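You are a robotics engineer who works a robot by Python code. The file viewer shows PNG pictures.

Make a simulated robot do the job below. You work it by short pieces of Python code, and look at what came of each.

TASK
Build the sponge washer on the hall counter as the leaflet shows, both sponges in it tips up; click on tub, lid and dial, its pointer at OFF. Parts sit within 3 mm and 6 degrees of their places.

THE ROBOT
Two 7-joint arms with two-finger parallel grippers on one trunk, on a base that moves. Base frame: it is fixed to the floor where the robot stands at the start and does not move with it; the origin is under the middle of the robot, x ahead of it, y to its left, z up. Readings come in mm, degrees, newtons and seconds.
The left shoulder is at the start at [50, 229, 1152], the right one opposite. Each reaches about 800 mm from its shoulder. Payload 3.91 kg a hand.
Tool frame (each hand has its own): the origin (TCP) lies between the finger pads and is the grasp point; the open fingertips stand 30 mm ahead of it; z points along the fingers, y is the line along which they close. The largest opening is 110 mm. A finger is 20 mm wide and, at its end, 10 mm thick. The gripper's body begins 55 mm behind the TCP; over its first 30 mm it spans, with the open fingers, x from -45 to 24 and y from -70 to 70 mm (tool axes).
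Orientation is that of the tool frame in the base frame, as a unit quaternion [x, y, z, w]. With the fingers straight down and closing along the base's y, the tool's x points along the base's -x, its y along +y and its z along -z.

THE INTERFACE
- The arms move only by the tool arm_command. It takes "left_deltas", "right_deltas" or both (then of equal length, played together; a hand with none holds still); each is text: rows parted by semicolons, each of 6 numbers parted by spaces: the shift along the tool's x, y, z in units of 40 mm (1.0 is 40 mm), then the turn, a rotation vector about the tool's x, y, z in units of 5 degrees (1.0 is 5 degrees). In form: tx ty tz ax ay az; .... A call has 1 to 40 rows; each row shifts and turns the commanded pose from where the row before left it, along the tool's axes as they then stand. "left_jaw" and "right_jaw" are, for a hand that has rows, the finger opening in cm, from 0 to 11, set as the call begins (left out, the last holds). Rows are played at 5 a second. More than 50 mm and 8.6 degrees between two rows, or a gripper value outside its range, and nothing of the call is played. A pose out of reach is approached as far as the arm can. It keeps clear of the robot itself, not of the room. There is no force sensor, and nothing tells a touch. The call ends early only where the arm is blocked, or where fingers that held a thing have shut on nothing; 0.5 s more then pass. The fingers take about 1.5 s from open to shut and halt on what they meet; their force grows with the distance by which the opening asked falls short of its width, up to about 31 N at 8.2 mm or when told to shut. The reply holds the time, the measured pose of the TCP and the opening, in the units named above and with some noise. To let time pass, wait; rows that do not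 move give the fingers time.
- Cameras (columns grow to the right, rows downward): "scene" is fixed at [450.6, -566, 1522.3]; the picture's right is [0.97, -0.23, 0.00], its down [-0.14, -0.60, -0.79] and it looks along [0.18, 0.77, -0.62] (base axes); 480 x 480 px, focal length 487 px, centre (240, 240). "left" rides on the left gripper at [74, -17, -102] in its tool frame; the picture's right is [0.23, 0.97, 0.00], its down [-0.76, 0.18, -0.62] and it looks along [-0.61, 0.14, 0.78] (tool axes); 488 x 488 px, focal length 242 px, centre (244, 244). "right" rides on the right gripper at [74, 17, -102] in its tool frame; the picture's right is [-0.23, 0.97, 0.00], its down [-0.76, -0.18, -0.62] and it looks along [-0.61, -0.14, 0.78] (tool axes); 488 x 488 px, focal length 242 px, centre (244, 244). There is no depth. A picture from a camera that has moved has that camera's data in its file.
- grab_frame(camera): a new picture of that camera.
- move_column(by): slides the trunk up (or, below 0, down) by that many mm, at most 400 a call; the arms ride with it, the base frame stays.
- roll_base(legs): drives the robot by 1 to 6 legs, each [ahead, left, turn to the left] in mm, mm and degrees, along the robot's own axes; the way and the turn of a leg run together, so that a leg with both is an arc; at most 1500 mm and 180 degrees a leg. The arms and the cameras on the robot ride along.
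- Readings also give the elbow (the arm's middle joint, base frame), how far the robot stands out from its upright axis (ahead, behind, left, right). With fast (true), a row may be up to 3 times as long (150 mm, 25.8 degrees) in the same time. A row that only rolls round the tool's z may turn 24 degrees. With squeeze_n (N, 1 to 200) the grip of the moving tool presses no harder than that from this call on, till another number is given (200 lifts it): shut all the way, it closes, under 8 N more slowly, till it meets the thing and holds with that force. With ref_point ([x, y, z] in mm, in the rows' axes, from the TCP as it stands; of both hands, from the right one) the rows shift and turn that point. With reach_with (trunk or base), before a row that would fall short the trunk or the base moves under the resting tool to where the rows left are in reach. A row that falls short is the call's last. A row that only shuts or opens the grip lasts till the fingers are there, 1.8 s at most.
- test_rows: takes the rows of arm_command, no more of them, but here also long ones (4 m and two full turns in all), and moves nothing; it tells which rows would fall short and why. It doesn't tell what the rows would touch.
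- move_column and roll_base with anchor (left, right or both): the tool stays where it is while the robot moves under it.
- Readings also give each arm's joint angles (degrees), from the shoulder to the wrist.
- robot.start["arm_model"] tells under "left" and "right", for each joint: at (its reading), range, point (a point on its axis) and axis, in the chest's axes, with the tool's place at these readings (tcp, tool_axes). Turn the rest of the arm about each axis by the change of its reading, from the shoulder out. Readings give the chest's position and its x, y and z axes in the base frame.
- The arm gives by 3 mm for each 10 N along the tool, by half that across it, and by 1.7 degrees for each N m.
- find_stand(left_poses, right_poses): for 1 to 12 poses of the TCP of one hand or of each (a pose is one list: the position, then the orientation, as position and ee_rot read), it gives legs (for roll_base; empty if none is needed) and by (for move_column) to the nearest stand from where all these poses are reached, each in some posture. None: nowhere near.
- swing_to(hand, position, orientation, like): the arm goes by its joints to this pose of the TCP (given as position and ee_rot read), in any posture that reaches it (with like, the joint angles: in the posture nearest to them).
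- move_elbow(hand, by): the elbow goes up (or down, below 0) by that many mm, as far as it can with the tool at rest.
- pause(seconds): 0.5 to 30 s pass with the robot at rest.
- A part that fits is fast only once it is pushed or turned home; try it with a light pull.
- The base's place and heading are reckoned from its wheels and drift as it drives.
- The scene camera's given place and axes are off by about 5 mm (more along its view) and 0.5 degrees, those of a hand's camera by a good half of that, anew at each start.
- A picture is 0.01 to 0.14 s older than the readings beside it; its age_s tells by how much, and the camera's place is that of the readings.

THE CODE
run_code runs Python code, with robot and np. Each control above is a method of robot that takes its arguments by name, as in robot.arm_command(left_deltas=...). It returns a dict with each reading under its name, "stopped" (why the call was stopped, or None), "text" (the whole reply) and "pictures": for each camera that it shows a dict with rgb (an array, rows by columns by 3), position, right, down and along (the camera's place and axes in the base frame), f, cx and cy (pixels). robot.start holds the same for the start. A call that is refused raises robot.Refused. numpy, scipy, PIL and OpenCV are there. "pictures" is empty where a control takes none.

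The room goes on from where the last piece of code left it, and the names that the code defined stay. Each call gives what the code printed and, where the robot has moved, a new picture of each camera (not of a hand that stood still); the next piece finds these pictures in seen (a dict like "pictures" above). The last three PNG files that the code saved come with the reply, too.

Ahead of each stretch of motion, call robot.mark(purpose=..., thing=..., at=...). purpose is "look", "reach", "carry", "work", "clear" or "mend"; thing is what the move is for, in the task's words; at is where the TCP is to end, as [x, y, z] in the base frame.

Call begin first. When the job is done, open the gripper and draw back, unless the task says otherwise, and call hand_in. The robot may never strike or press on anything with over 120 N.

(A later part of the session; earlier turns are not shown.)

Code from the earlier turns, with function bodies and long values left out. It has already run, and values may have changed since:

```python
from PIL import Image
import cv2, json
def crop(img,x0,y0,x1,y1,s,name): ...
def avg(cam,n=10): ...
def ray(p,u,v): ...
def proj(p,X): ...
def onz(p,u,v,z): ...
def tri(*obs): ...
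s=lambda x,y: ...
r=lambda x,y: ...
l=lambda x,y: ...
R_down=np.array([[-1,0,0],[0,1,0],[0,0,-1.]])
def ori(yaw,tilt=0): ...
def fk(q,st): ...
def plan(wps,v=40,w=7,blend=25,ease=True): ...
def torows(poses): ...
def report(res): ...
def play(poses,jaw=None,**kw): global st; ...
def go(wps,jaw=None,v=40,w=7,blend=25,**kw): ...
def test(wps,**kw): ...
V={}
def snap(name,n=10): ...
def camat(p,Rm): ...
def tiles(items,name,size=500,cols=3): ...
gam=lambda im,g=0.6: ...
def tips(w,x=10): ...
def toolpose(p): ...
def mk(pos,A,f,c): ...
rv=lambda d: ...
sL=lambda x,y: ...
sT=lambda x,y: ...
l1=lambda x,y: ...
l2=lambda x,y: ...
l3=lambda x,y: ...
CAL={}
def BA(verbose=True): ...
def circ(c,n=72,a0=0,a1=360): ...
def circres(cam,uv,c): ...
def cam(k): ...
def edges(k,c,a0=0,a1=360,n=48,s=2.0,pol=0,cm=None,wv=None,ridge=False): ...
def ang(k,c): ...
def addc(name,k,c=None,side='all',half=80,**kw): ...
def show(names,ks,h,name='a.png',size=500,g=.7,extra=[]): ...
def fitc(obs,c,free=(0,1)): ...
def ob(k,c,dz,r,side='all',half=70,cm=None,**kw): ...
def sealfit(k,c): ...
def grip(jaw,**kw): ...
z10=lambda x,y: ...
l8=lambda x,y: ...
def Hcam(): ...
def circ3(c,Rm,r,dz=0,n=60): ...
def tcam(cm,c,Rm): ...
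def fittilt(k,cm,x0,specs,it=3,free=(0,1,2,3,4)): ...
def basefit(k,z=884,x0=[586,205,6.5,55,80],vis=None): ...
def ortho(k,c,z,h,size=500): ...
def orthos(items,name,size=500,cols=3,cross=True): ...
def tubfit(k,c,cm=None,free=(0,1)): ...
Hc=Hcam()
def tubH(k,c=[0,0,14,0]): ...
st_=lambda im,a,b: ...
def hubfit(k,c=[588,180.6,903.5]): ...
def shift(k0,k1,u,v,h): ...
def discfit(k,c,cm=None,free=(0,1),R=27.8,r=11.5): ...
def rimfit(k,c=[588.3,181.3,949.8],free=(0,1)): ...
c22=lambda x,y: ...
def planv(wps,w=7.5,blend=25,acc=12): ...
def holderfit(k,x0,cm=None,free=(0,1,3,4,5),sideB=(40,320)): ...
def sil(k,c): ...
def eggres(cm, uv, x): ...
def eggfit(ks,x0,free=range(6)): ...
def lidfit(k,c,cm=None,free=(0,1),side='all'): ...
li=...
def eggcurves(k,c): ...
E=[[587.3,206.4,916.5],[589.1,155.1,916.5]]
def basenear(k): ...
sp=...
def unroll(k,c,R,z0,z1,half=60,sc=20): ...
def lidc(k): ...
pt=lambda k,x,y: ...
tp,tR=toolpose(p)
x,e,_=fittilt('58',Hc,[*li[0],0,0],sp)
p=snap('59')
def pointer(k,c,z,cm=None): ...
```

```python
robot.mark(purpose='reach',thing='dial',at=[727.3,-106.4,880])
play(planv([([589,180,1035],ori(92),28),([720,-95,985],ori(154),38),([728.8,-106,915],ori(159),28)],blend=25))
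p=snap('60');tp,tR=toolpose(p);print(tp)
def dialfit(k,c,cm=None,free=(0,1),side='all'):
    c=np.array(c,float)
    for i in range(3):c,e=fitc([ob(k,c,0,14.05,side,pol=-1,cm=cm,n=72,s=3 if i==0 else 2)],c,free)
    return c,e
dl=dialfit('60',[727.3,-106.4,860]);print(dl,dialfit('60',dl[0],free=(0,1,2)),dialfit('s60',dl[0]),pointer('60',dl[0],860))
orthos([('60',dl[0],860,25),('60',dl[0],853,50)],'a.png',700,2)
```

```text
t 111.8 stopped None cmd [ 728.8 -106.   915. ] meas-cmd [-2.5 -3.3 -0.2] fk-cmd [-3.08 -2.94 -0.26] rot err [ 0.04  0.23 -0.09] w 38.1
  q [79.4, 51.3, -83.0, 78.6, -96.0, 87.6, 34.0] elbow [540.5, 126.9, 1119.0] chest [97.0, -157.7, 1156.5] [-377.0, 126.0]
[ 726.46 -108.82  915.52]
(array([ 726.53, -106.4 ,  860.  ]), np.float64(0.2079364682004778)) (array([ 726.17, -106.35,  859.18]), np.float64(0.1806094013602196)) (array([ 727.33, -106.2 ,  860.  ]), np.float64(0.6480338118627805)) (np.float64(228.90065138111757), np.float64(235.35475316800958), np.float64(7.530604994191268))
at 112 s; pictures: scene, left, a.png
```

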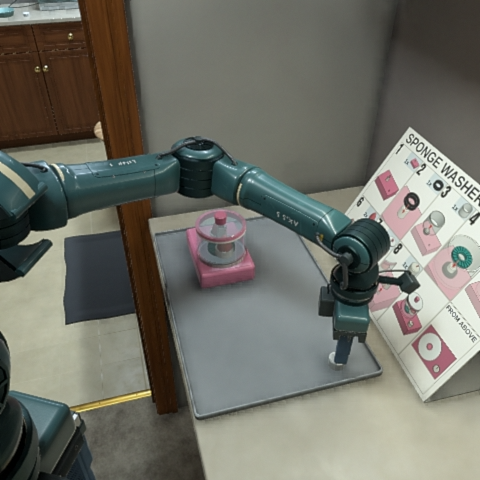

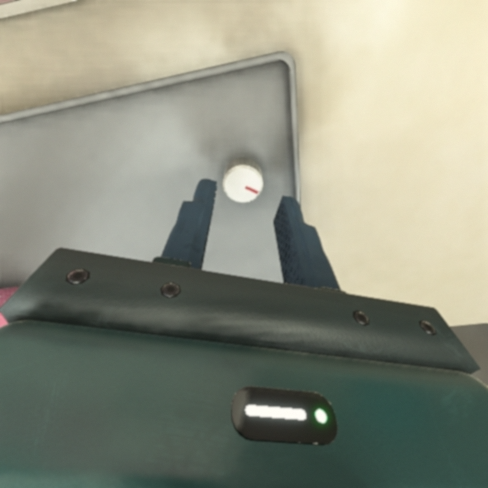

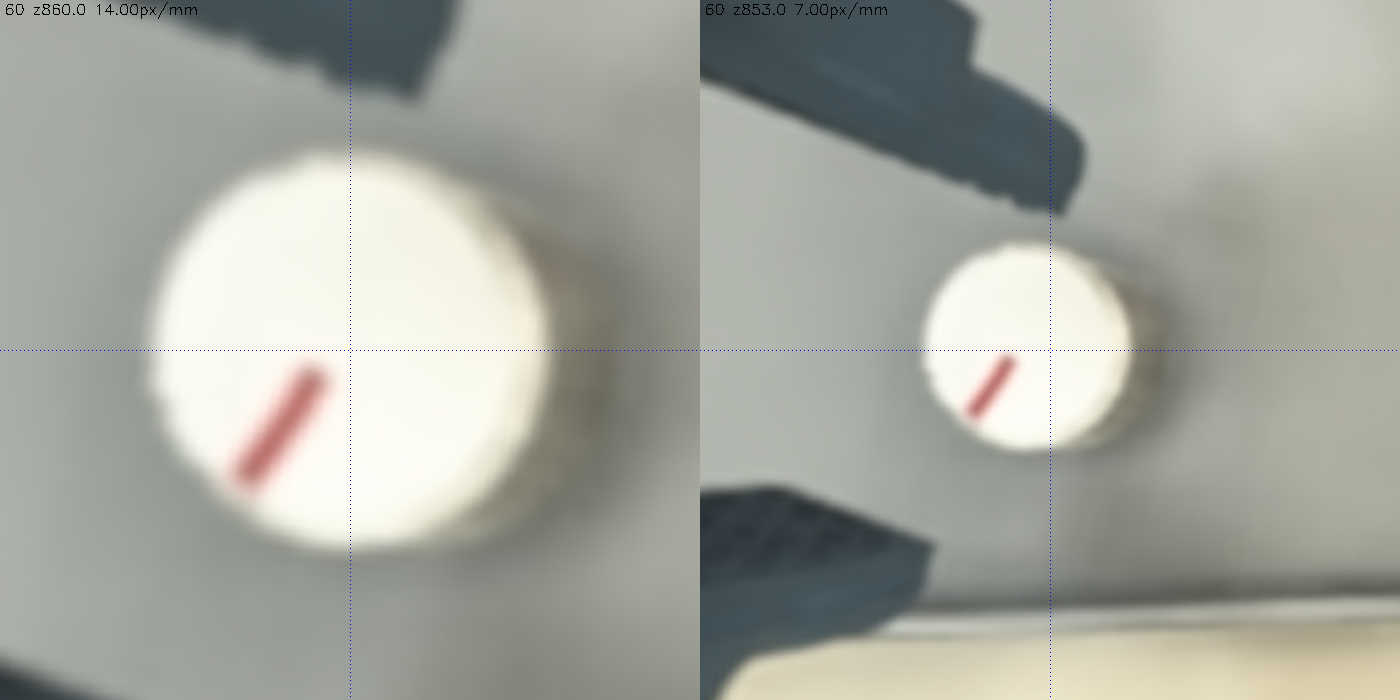

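```python
go([([728.4,-104.3,905],ori(159)),([728.4,-104.3,879.8],ori(159))],v=11,blend=4)
p=snap('61');tp,tR=toolpose(p);print(tp)
di=dialfit('61',[0,0,859.5-tp[2]],Hc,(0,1,2));print(di,dialfit('61',dl[0]))
if np.hypot(*di[0][:2])<2.2 and di[1]<.8:
    grip(0,squeeze_n=200)
    p=snap('62');tp,tR=toolpose(p);print(tp);zdial=tp[2]
    di2=dialfit('62',di[0],Hc,(0,1));print(di2,pointer('62',di2[0],di2[0][2]+1.5,Hc))
    tiles([(p['rgb'],246,200,40,[proj(Hc,circ([*di2[0],14.05],36)),proj(Hc,circ([*di2[0][:2],di2[0][2]-13,14.05],36))])],'a.png',800)
```

```text
t 113.3 stopped None cmd [ 728.4 -104.3  879.8] meas-cmd [-2.5 -0.9  0.1] fk-cmd [-2.41 -1.19  0.41] rot err [ 0.04  0.23 -0.09] w 38.1
  q [75.9, 51.0, -83.8, 77.4, -97.5, 83.5, 33.3] elbow [538.6, 127.3, 1105.2] chest [97.0, -157.7, 1156.5] [-377.0, 126.0]
[ 726.51 -105.76  880.39]
(array([ -0.92,   0.89, -19.72]), np.float64(0.4411013740516617)) (array([ 726.65, -106.87,  860.  ]), np.float64(0.4579666582250609))
t 113.9 stopped None cmd [ 728.4 -104.3  879.8] meas-cmd [-2.5 -0.9  0.2] fk-cmd [-2.41 -1.19  0.41] rot err [ 0.04  0.23 -0.2 ] w 26.9
  q [75.9, 51.0, -83.8, 77.4, -97.5, 83.5, 33.3] elbow [538.6, 127.3, 1105.2] chest [97.0, -157.7, 1156.5] [-377.0, 126.0]
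[ 726.49 -105.74  880.45]
(array([ -0.87,  -0.34, -19.72]), np.float64(0.6526606899616819)) (np.float64(78.47709162060349), np.float64(68.52595351696424), np.float64(6.5013929110121325))
at 114 s; pictures: scene, left, a.png
```

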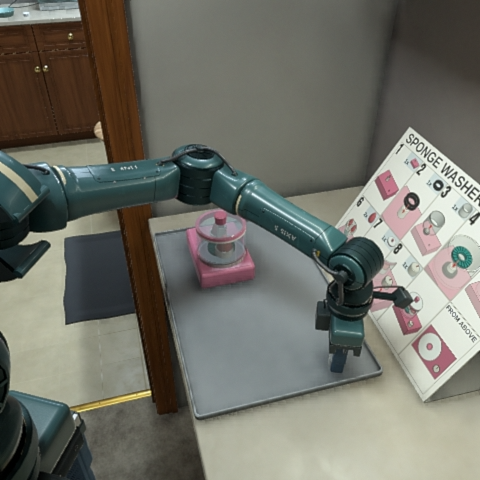

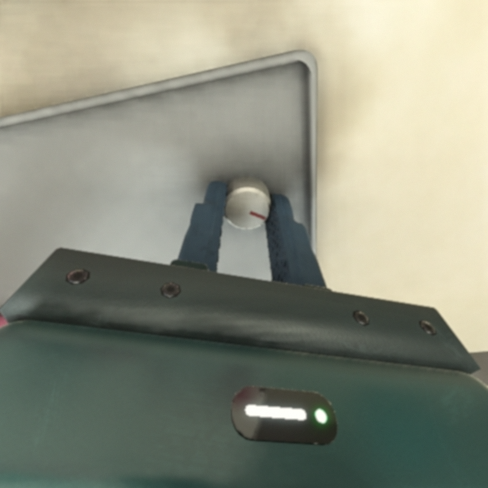

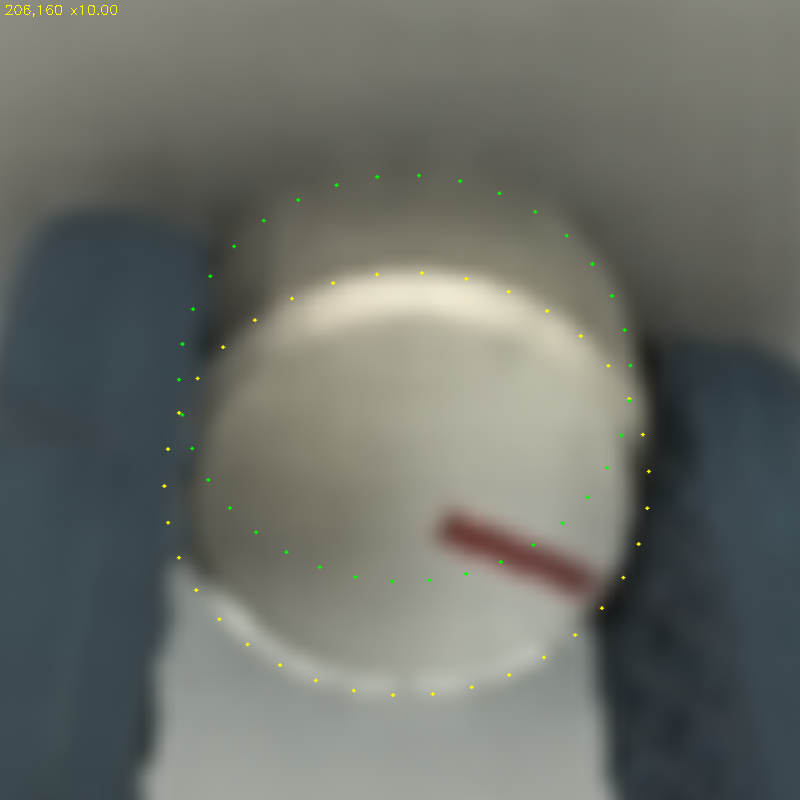

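```python
robot.mark(purpose='carry',thing='dial',at=[612.3,258.3,922])
ps=planv([([726,-98,935],ori(157),30),([695,250,1005],ori(112),38),([613.8,258.3,981],ori(105.6),30)],blend=55)
print(robot.test_rows(left_deltas=torows(ps))['text']);play(ps)
p=snap('63');tp,tR=toolpose(p);print(tp)
def pointer(k,c,z,cm=None):
    if cm is not None:CAL['cams']['tmp']=cm;V['tmp']=V[k];k='tmp'
    im=ortho(k,c,z,15,300).astype(float);g=(np.arange(300)+.5)/10-15;X,Y=np.meshgrid(g,-g)
    w=(im[...,0]-im[...,1])/im[...,0].clip(20)*(np.hypot(X,Y)<13);w=np.clip(w-.45*w.max(),0,None)
    m=np.array([(w*X).sum(),(w*Y).sum()])/w.sum();D=np.stack([X-m[0],Y-m[1]],-1);C=np.einsum('ij,ijk,ijl->kl',w,D,D);ev=np.linalg.eigh(C)[1][:,1];ev*=np.sign(ev@m)
    return np.array([np.degrees(np.arctan2(m[1],m[0]))%360,np.degrees(np.arctan2(ev[1],ev[0]))%360,np.hypot(*m)])
for k in ['62','63']:print(pointer(k,[-.75,0],-18.3,Hc))
orthos([('63',[604,258],887.5,25),('63',[612.5,258],896.5,12.5)],'a.png',750,2)
tiles([(p['rgb'],290,140,130)],'b.png',1040)
```

```text
every row is in reach
t 117.7 stopped None cmd [613.8 258.3 981. ] meas-cmd [-1.6 -0.3 -0.1] fk-cmd [-0.99 -2.1   1.96] rot err [-0.07 -0.09  0.09] w 26.5
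  q [84.9, 109.0, -84.1, 97.2, -88.1, 90.8, -57.9] elbow [320.8, 322.0, 1167.0] chest [97.8, -158.5, 1158.4] [-377.0, 126.0]
[612.94 257.13 982.39]
[77.96 78.22  6.29]
[77.68 77.65  7.  ]
at 118 s; pictures: scene, left, a.png, b.png
```

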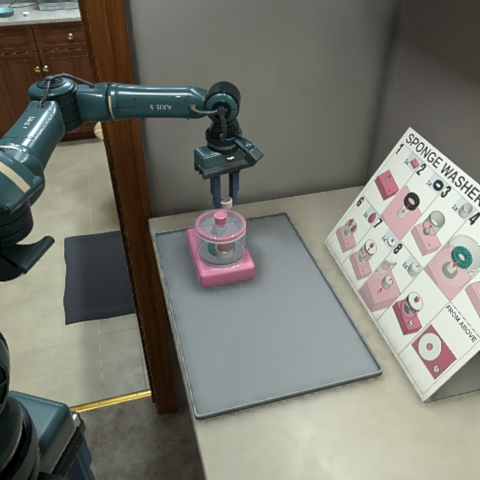

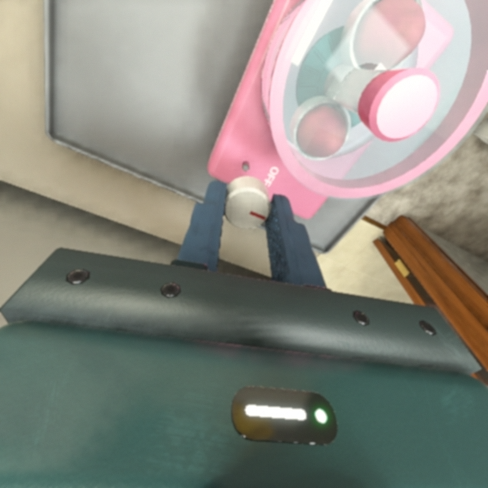

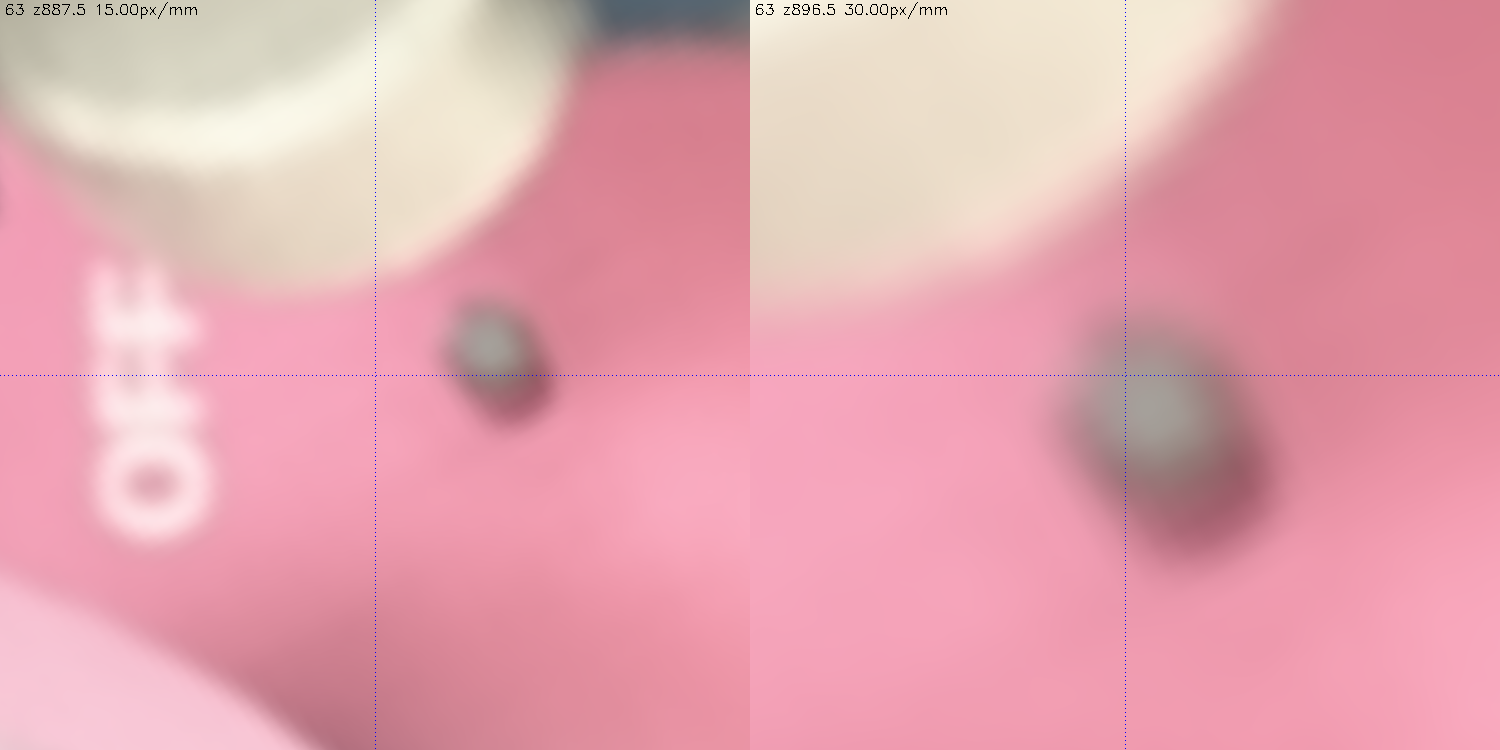

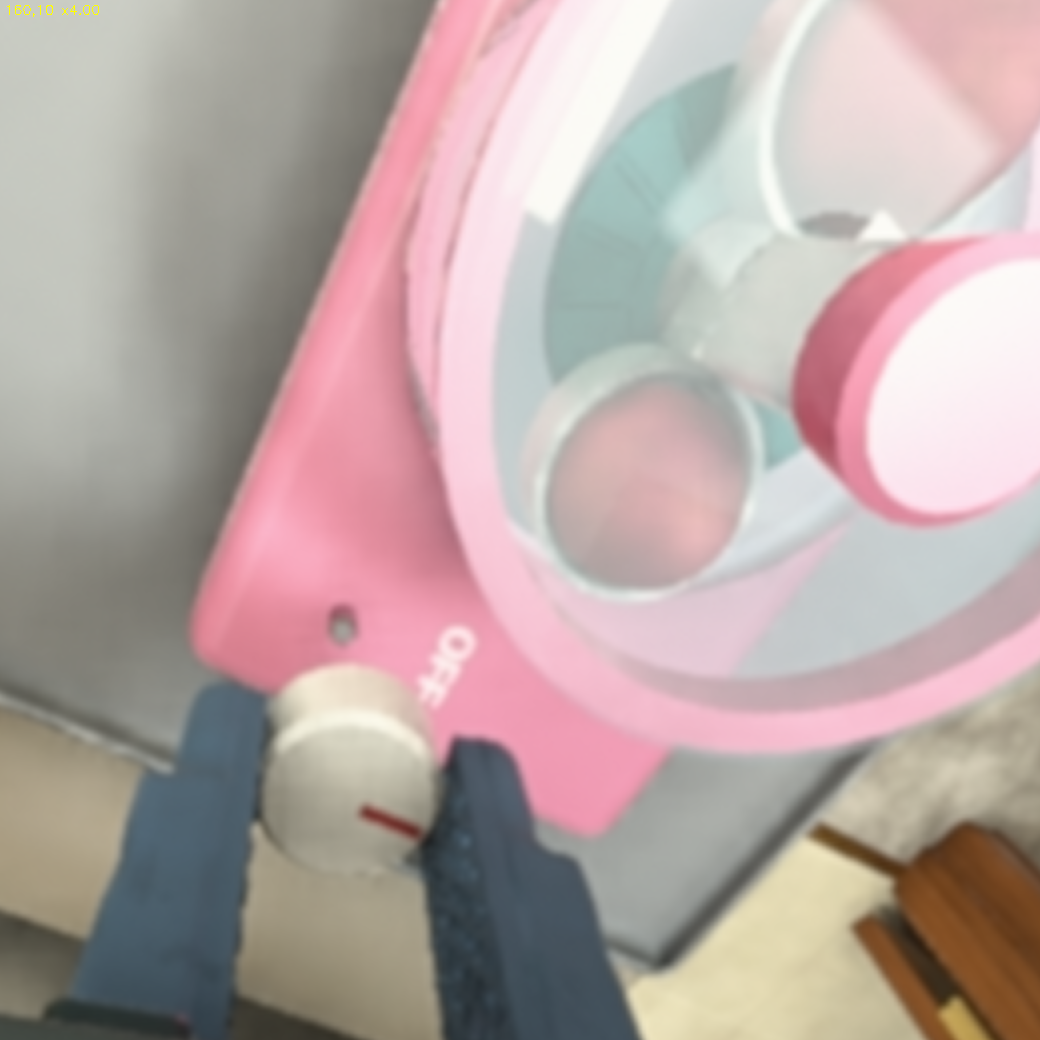

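```python
go([([614.2,258.6,933.5],ori(104.3))],v=12)
p=snap('64');tp,tR=toolpose(p);print(tp,'hole',tp+tR@R_down@[-.75,0,-34.4])
orthos([('63',[610,250],887.5,37.5),('64',[610,250],887.5,37.5)],'a.png',750,2)
tiles([(p['rgb'],290,140,130)],'b.png',1040)
```

```text
t 119.5 stopped None cmd [614.2 258.6 933.5] meas-cmd [ 1.1 -0.6  1. ] fk-cmd [ 0.49 -2.11  1.47] rot err [ 0.    0.   -0.17] w 26.5
  q [81.7, 108.1, -90.5, 96.4, -88.2, 81.4, -59.5] elbow [325.7, 322.1, 1167.8] chest [97.9, -158.5, 1158.4] [-377.0, 126.0]
[615.55 257.36 934.83] hole [615.7  256.58 900.43]
at 119 s; pictures: scene, left, a.png, b.png
```

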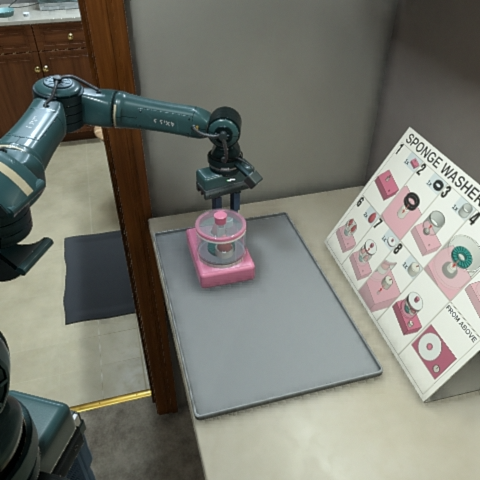

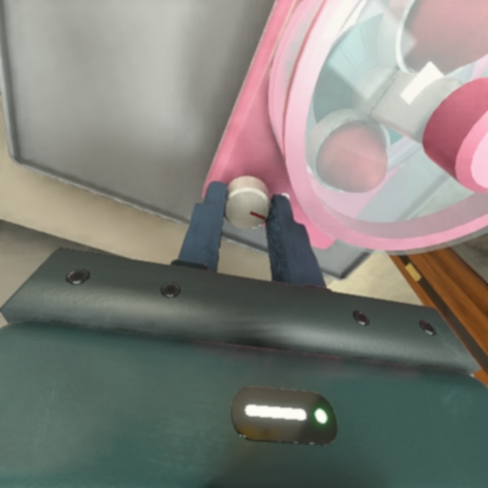

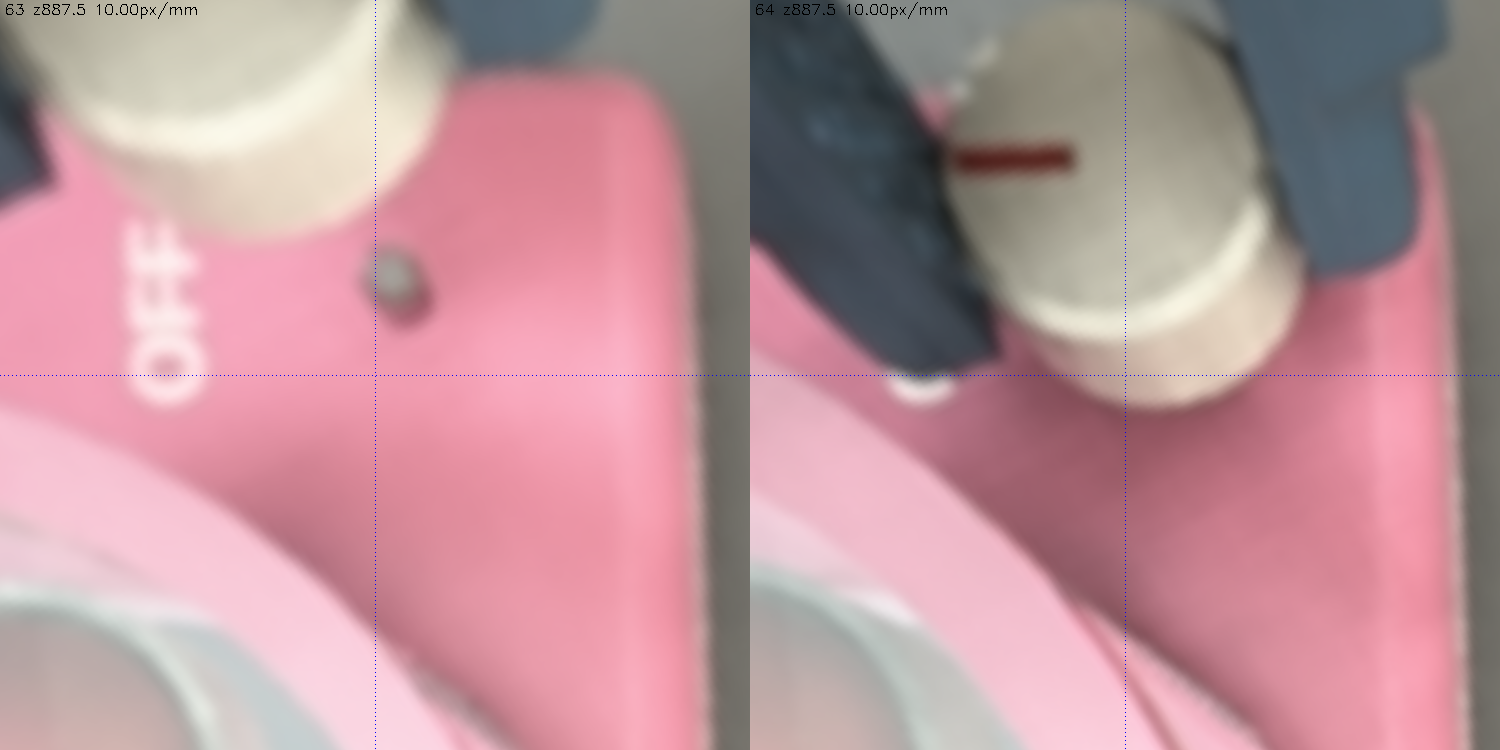

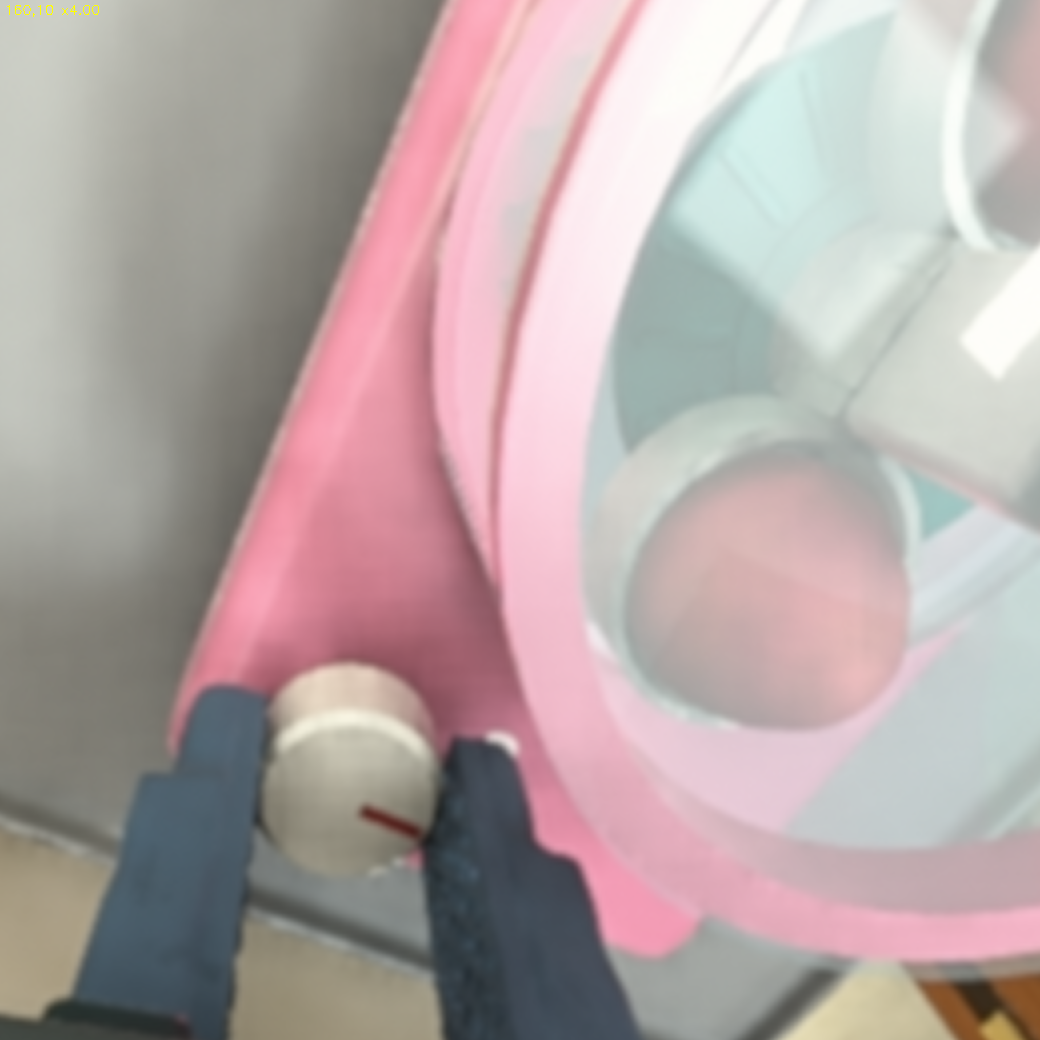

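```python
go([([613.1,259.3,931.5],ori(104.4))],v=8)
p=snap('65');tp,tR=toolpose(p);hole=tp+tR@R_down@[-.75,0,-34.4];print(tp,'hole',hole)
def oshift(k0,k1,c,z,hx,hy):
    A=ortho(k0,c,z,10,200).astype(float);B=ortho(k1,c,z,10,200).astype(float)
    t=A[100-int(hy*10):100+int(hy*10),100-int(hx*10):100+int(hx*10)].astype(np.float32)
    m=cv2.matchTemplate(B.astype(np.float32),t,cv2.TM_CCOEFF_NORMED);j=np.unravel_index(m.argmax(),m.shape)
    return np.array([(j[1]-(100-int(hx*10)))/10,-(j[0]-(100-int(hy*10)))/10,m.max()])
for k in ['64','65']:print(k,oshift('63',k,[589.3,246.5],887.5,5,2))
orthos([('63',[610,250],887.5,37.5),('65',[610,250],887.5,37.5)],'a.png',750,2)
```

```text
t 119.9 stopped None cmd [613.1 259.3 931.5] meas-cmd [-0.5 -1.7  2. ] fk-cmd [-0.25 -2.35  2.26] rot err [ 0.    0.   -0.27] w 26.5
  q [81.6, 108.4, -90.7, 96.7, -88.2, 81.1, -59.5] elbow [326.6, 323.1, 1171.0] chest [97.8, -158.5, 1158.4] [-377.0, 126.0]
[613.07 257.93 934.04] hole [613.21 257.16 899.64]
64 [0.2  0.2  0.95]
65 [-0.3   0.6   0.91]
at 120 s; pictures: scene, a.png
```

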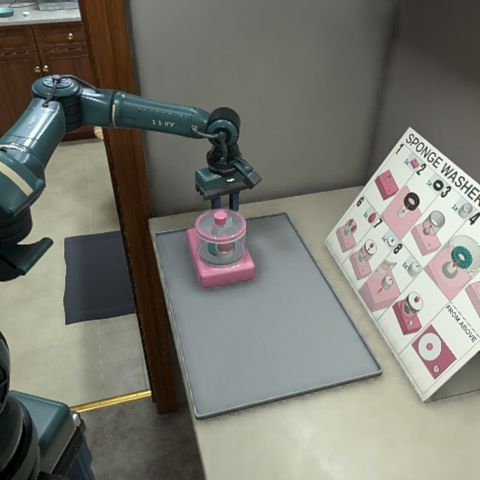

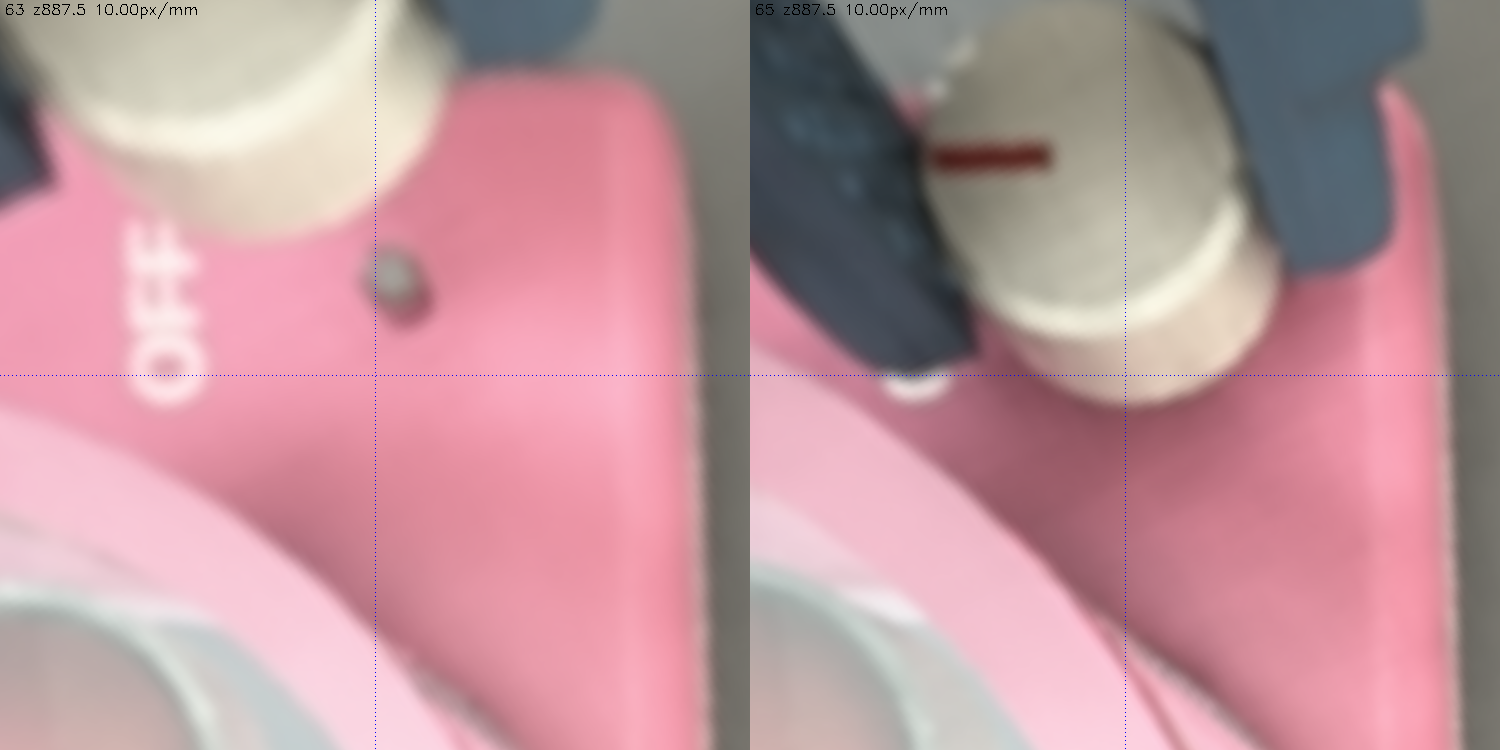

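```python
robot.mark(purpose='work',thing='dial',at=[613,258.4,922.4])
go([([612.9,259.7,930],ori(104.4)),([612.9,259.7,921],ori(104.4))],v=2.5,blend=.7)
p=snap('66');tp,tR=toolpose(p);hole=tp+tR@R_down@[-.75,0,-34.4];print(tp,'hole',hole)
print('dial in hand',shift('65','66',254,213,7),shift('65','66',247,190,7),pointer('66',[-.75,0],-18.3,Hc))
orthos([('65',[610,250],887.5,37.5),('66',[610,250],887.5,37.5)],'a.png',750,2)
```

```text
t 121.5 stopped None cmd [612.9 259.7 921. ] meas-cmd [ 0.4 -2.1  2.5] fk-cmd [-0.67 -2.24  2.46] rot err [-0.09  0.07 -0.27] w 26.5
  q [80.9, 108.2, -92.1, 96.4, -88.1, 79.1, -59.6] elbow [327.5, 323.6, 1170.4] chest [98.0, -158.9, 1158.4] [-377.0, 126.0]
[613.16 257.57 923.39] hole [613.26 256.75 888.99]
dial in hand [ 0.01 -0.  ] [-2.42  0.41] [77.79 77.64  7.16]
at 122 s; pictures: scene, left, a.png
```

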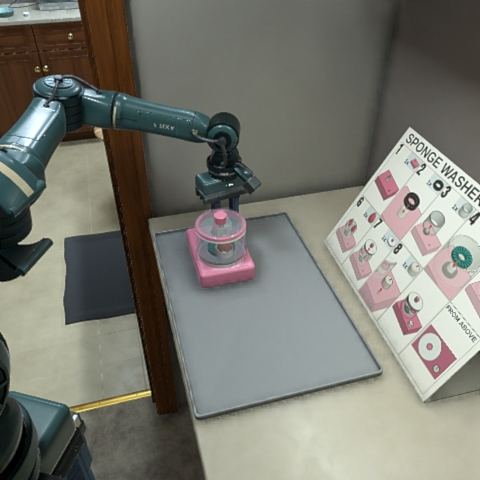

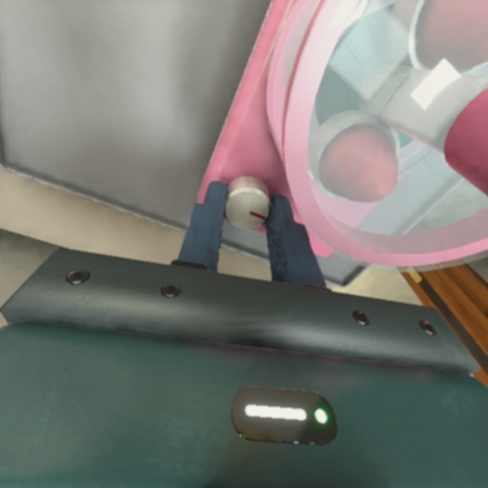

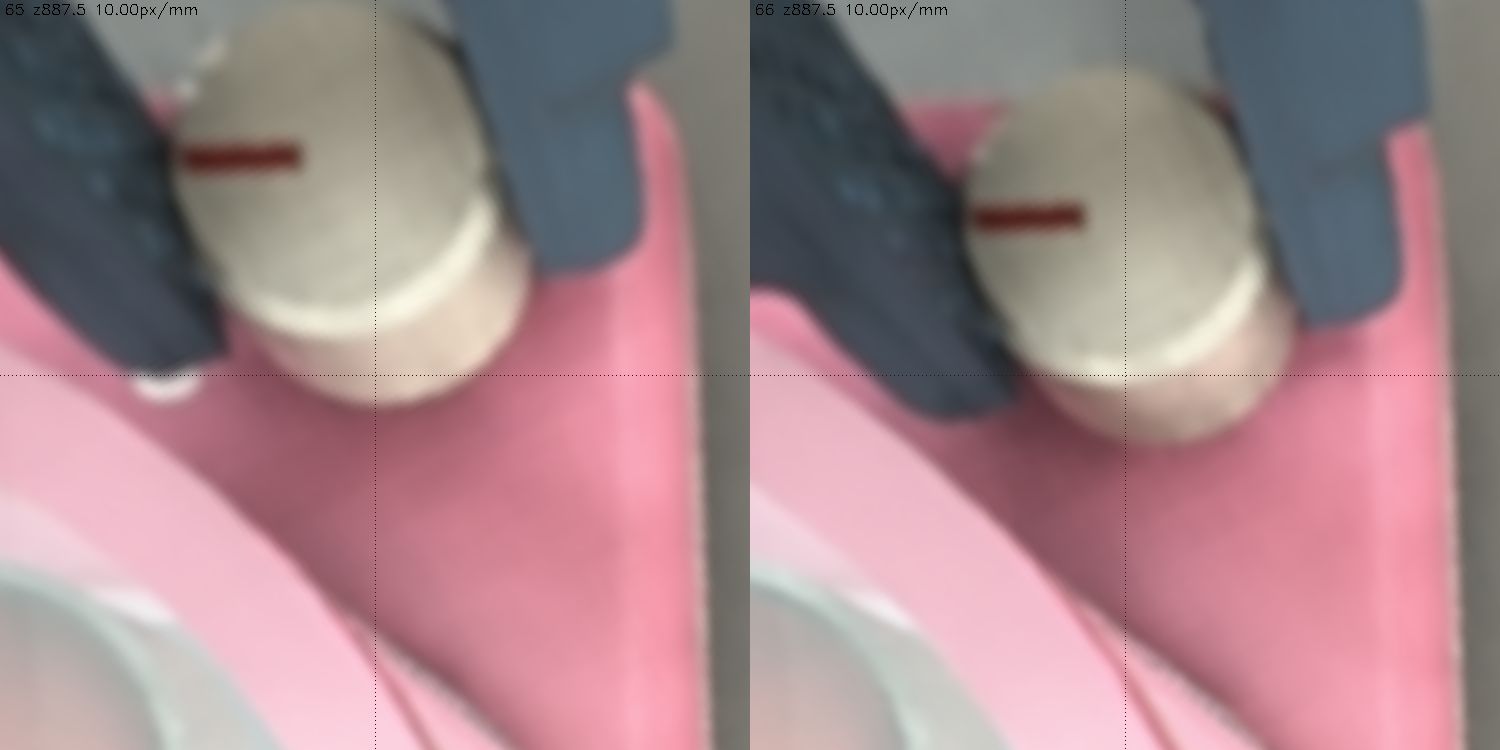

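```python
go([([612.9,259.7,912.5],ori(104.4))],v=4)
p=snap('67');tp,tR=toolpose(p);print(tp)
F=dict(dial=(254,213,7),cup=(335,125,10),knob=(450,150,10),basecorner=(324,250,6),tray=(345,282,7))
print({n:shift('66','67',*a) for n,a in F.items()})
go([([612.9,259.7,925.5],ori(104.4))],v=5)
p=snap('68');tp,tR=toolpose(p);print(tp)
print({n:shift('67','68',*a) for n,a in F.items()})
print('scene',shift('s66','s68',190,232,6),shift('s66','s68',221,240,8),shift('s66','s68',208,283,7))
```

```text
t 122.5 stopped None cmd [612.9 259.7 912.5] meas-cmd [ 0.2 -2.1 10.8] fk-cmd [-0.12 -2.51  9.38] rot err [-0.14 -0.18 -0.18] w 26.5
  q [80.6, 108.0, -92.2, 96.3, -88.2, 78.6, -59.6] elbow [324.1, 323.6, 1169.8] chest [97.1, -159.3, 1157.3] [-377.0, 126.0]
[613.03 257.99 923.  ]
{'dial': array([-0.05,  0.04]), 'cup': array([ 1.06, -0.11]), 'knob': array([-0.27,  0.65]), 'basecorner': array([-0.37,  0.57]), 'tray': array([0.03, 0.95])}
t 123.8 stopped None cmd [612.9 259.7 925.5] meas-cmd [-1.6 -1.4 -1.2] fk-cmd [-0.82 -2.22 -1.42] rot err [-0.09  0.07 -0.18] w 26.5
  q [80.4, 108.4, -91.3, 96.9, -88.2, 79.3, -59.3] elbow [326.1, 325.2, 1166.7] chest [98.4, -158.0, 1156.7] [-377.0, 126.0]
[612.38 257.8  924.75]
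{'dial': array([ 0.  , -0.13]), 'cup': array([-1.55, -0.35]), 'knob': array([ 0.87, -4.5 ]), 'basecorner': array([ 1.02, -0.77]), 'tray': array([-1.16, -2.04])}
scene [-0.12 -0.67] [-0.04  0.25] [-0.28  0.05]
at 124 s; pictures: scene
```

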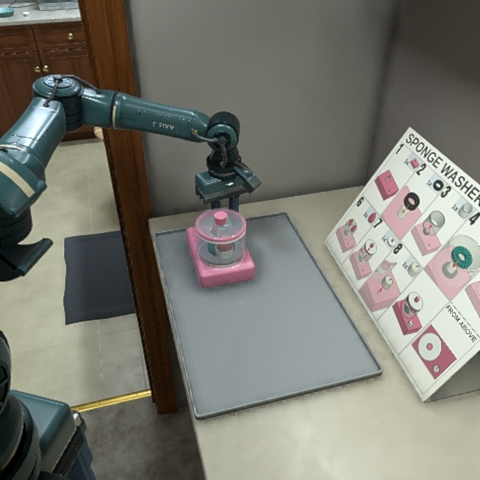

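```python
c67,c68=cam('67'),cam('68')
Fz=dict(cup=(335,125,920),knob=(450,150,964),basecorner=(324,250,884),tray=(345,282,852),ring1=(300,170,958),ring2=(400,262,958))
t67,t68=toolpose(V['67'])[0],toolpose(V['68'])[0];dp=t68-t67;piv=np.array([613,257.3,897.])
for n,(u,v,z) in Fz.items():
    X=onz(c67,u,v,z);Xh=piv+dp+rv([np.degrees(dp[2]/130),0,0])@(X-piv)
    print(n,'seen',shift('67','68',u,v,9),'free',proj(c68,X)-[u,v],'held',proj(c68,Xh)-[u,v])
for a,b in [('s66','s67'),('s67','s68')]:print(shift(a,b,190,231,6),shift(a,b,221,240,8),shift(a,b,221,217,8),shift(a,b,208,283,7),shift(a,b,160,234,7))
D=lambda a,b:np.clip(128+4*(V[b]['rgb']-V[a]['rgb']*V[b]['rgb'].mean()/V[a]['rgb'].mean()),0,255)
tiles([(D('s67','s68'),221,245,50),(D('67','68'),270,190,90)],'a.png',750,2)
```

```text
cup seen [-1.57 -0.32] free [-2.87 -1.38] held [-0.12 -1.23]
knob seen [ 0.85 -4.56] free [-6.76 -2.47] held [ 1.   -4.22]
basecorner seen [ 0.16 -0.35] free [-1.64 -1.87] held [-0.3   0.03]
tray seen [-1.24 -1.94] free [-1.47 -1.77] held [-0.49  0.43]
ring1 seen [2.21 2.27] free [-2.96 -2.44] held [ 1.61 -3.03]
ring2 seen [-0.92 -3.01] free [-3.89 -3.48] held [ 1.13 -2.41]
[ 0.03 -0.01] [ 0.03 -0.01] [0.   0.03] [-0.02 -0.03] [0.02 0.01]
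[-0.09 -0.68] [-0.03  0.26] [0.11 0.18] [-0.29  0.06] [-0.01 -0.  ]
at 124 s; pictures: a.png
```

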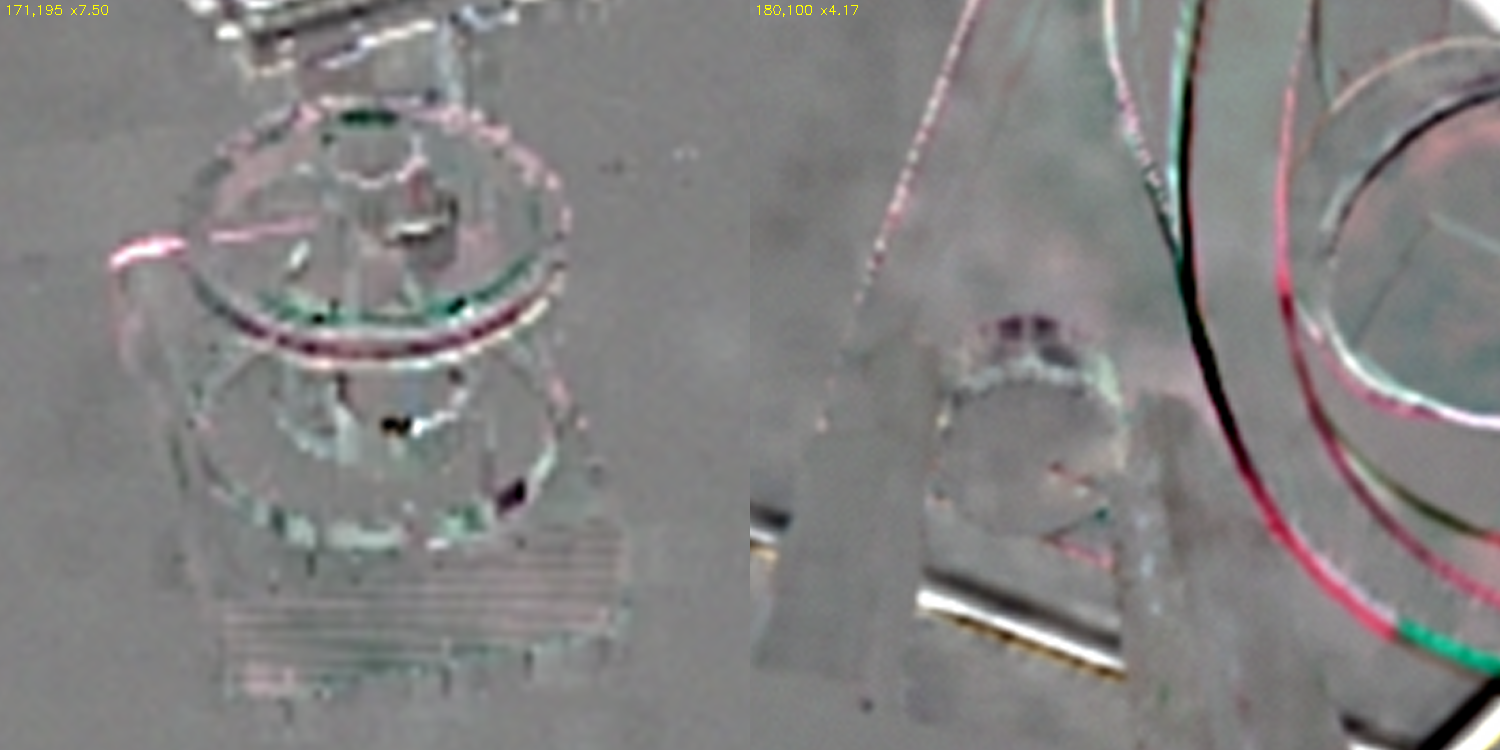

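```python
go([([612.9,259.7,921.5],ori(104.4))],v=4)
robot.mark(purpose='clear',thing='dial',at=[613,258,1020])
grip(34)
play(planv([([613.5,260.5,945],ori(104.4),16),([614,260.5,1020],ori(104.4),28)],blend=5))
p=snap('69',16);tp,tR=toolpose(p);print(tp)
dl=dialfit('69',[613.2,257.3,902.4]);print(dl,pointer('69',dl[0],904))
print(basefit('69',x0=[587.4,201,2.1,55.3,80.3]))
orthos([('69',[604,257],887.5,30),('69',[588,181],947,62)],'a.png',750,2)
tiles([(p['rgb'],290,110,110),(gam(V['s69']['rgb']),221,245,45)],'b.png',750,2)
```

```text
t 124.6 stopped None cmd [612.9 259.7 921.5] meas-cmd [-0.7 -0.6  1.2] fk-cmd [-0.65 -1.42  0.19] rot err [-0.25  0.05 -0.18] w 26.5
  q [80.3, 108.3, -91.7, 96.5, -87.9, 78.8, -59.8] elbow [322.7, 320.7, 1169.5] chest [98.3, -158.0, 1156.8] [-377.0, 126.0]
t 125.4 stopped None cmd [612.9 259.7 921.5] meas-cmd [-0.8 -0.5  1.3] fk-cmd [-0.59 -0.84  0.58] rot err [-0.18  0.14 -0.18] w 33.5
  q [80.2, 108.3, -91.6, 96.4, -87.9, 78.8, -59.8] elbow [322.7, 320.7, 1169.5] chest [98.1, -158.1, 1156.8] [-377.0, 126.0]
t 127.1 stopped None cmd [ 614.   260.5 1020. ] meas-cmd [-3.9 -2.1  0.5] fk-cmd [-3.39 -2.54  0.46] rot err [-0.25  0.05 -0.18] w 33.5
  q [84.2, 108.8, -76.5, 96.4, -86.9, 97.7, -59.6] elbow [319.6, 322.0, 1169.6] chest [97.3, -158.0, 1156.2] [-377.0, 126.0]
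[ 611.42  258.65 1020.92]
(array([613.03, 258.16, 902.4 ]), np.float64(0.3548040964159017)) [179.91 181.2    7.09]
(array([587.82, 201.02,   1.82,  55.78,  80.3 ]), 56, np.float64(0.1603567824780825))
at 127 s; pictures: scene, left, a.png, b.png
```

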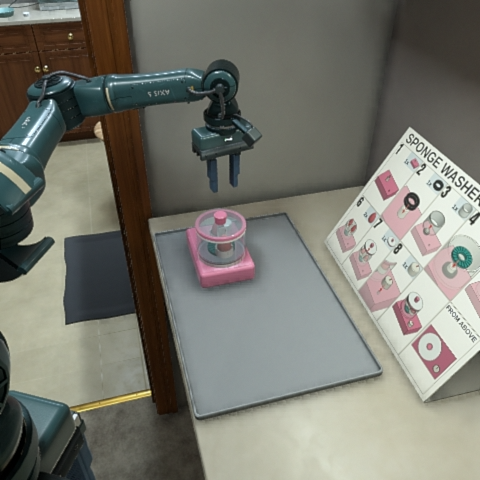

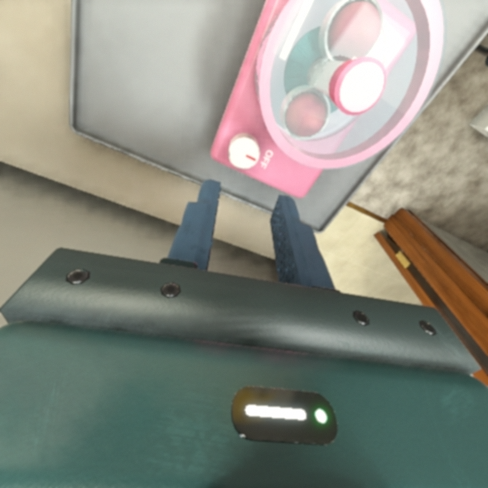

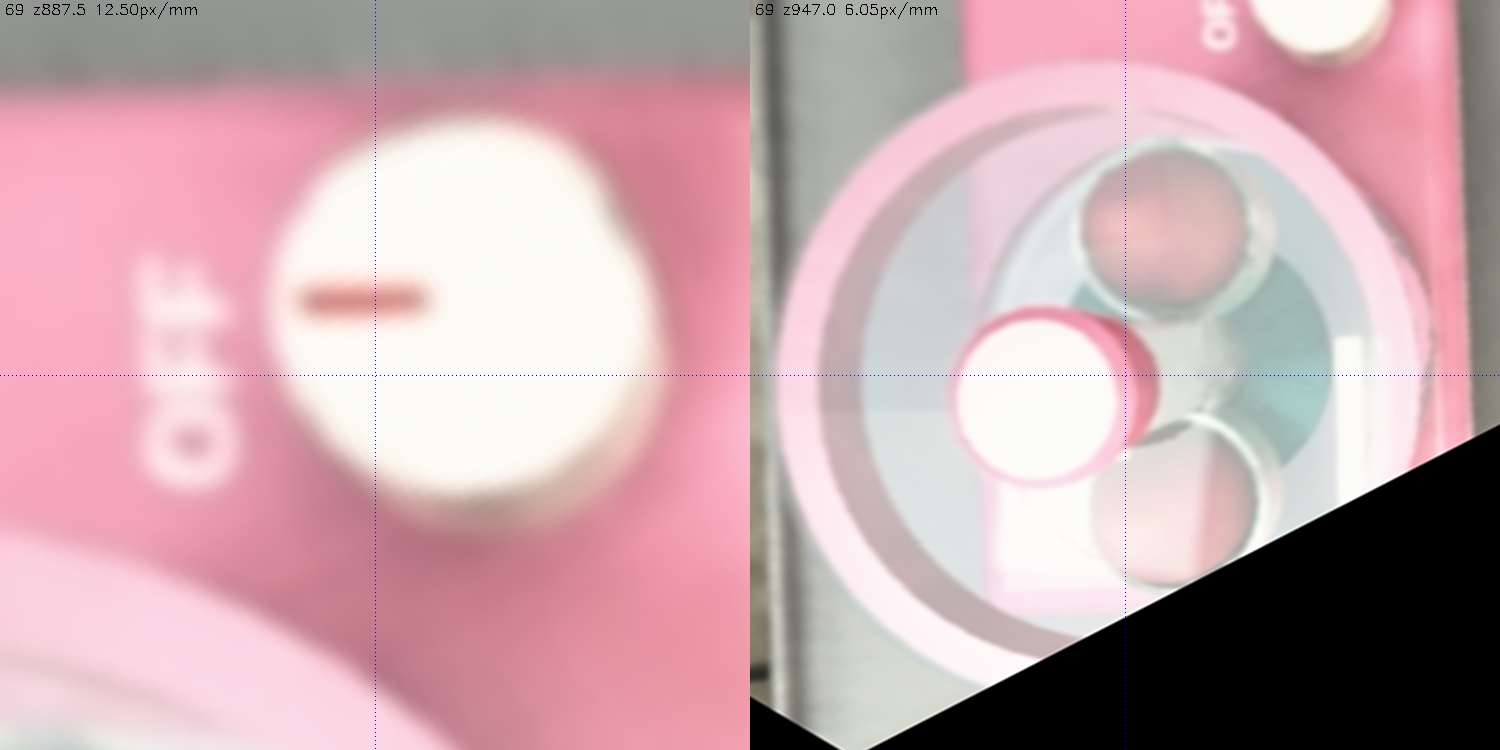

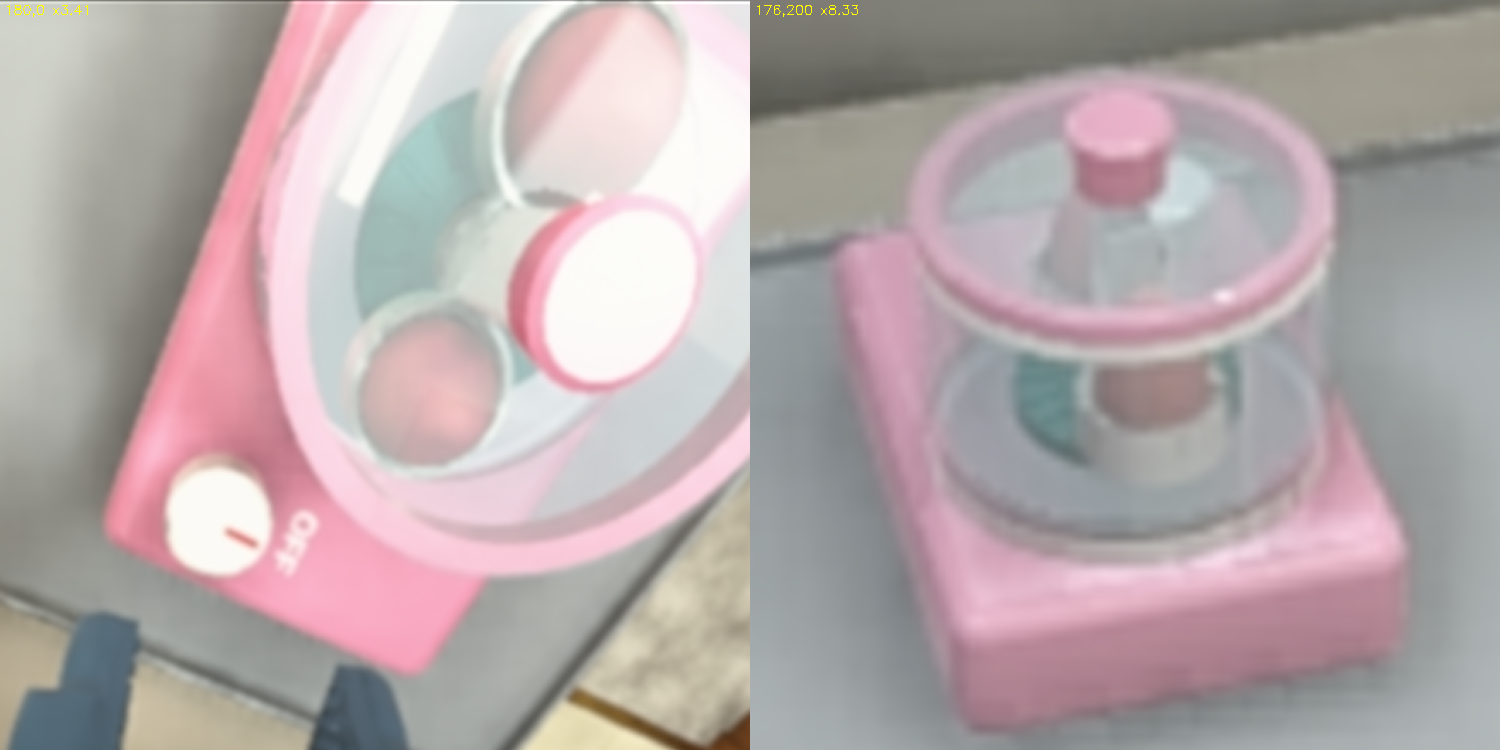

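```python
sp2=[dict(dz=0,r=43.15,side=(-30,190),pol=1,s=3,wv=[1,0,0],n=80)]
x,e,uv=fittilt('69',cam('69'),[588.2,180.8,958.3,0,0],sp2);print('lid ring',x,e)
x2,e,uv2=fittilt('66',cam('66'),[588.2,180.8,958.3,0,0],[dict(dz=0,r=43.15,side=(-15,95),pol=1,s=5,wv=[1,0,0],n=60)],free=(0,1,2));print(x2,e)
im=unroll('66',x2,50,x2[2]-15,x2[2]+5,half=14,sc=35)
Image.fromarray(im).save('a.png')
tiles([(V['66']['rgb'],300,60,50,[proj(cam('66'),circ([x2[0],x2[1],950.2,50],120)),proj(cam('66'),circ([x2[0],x2[1],x2[2],50],120))]),(gam(V['69']['rgb'],1.6),335,75,75,[eggcurves('69',c) for c in E]+uv)],'b.png',750,2)
```

```text
lid ring [587.64 180.82 958.39  -0.61   0.47] 0.5913892257432004
[588.76 178.54 960.8    0.     0.  ] 1.4042673761432884
at 127 s; pictures: a.png, b.png
```

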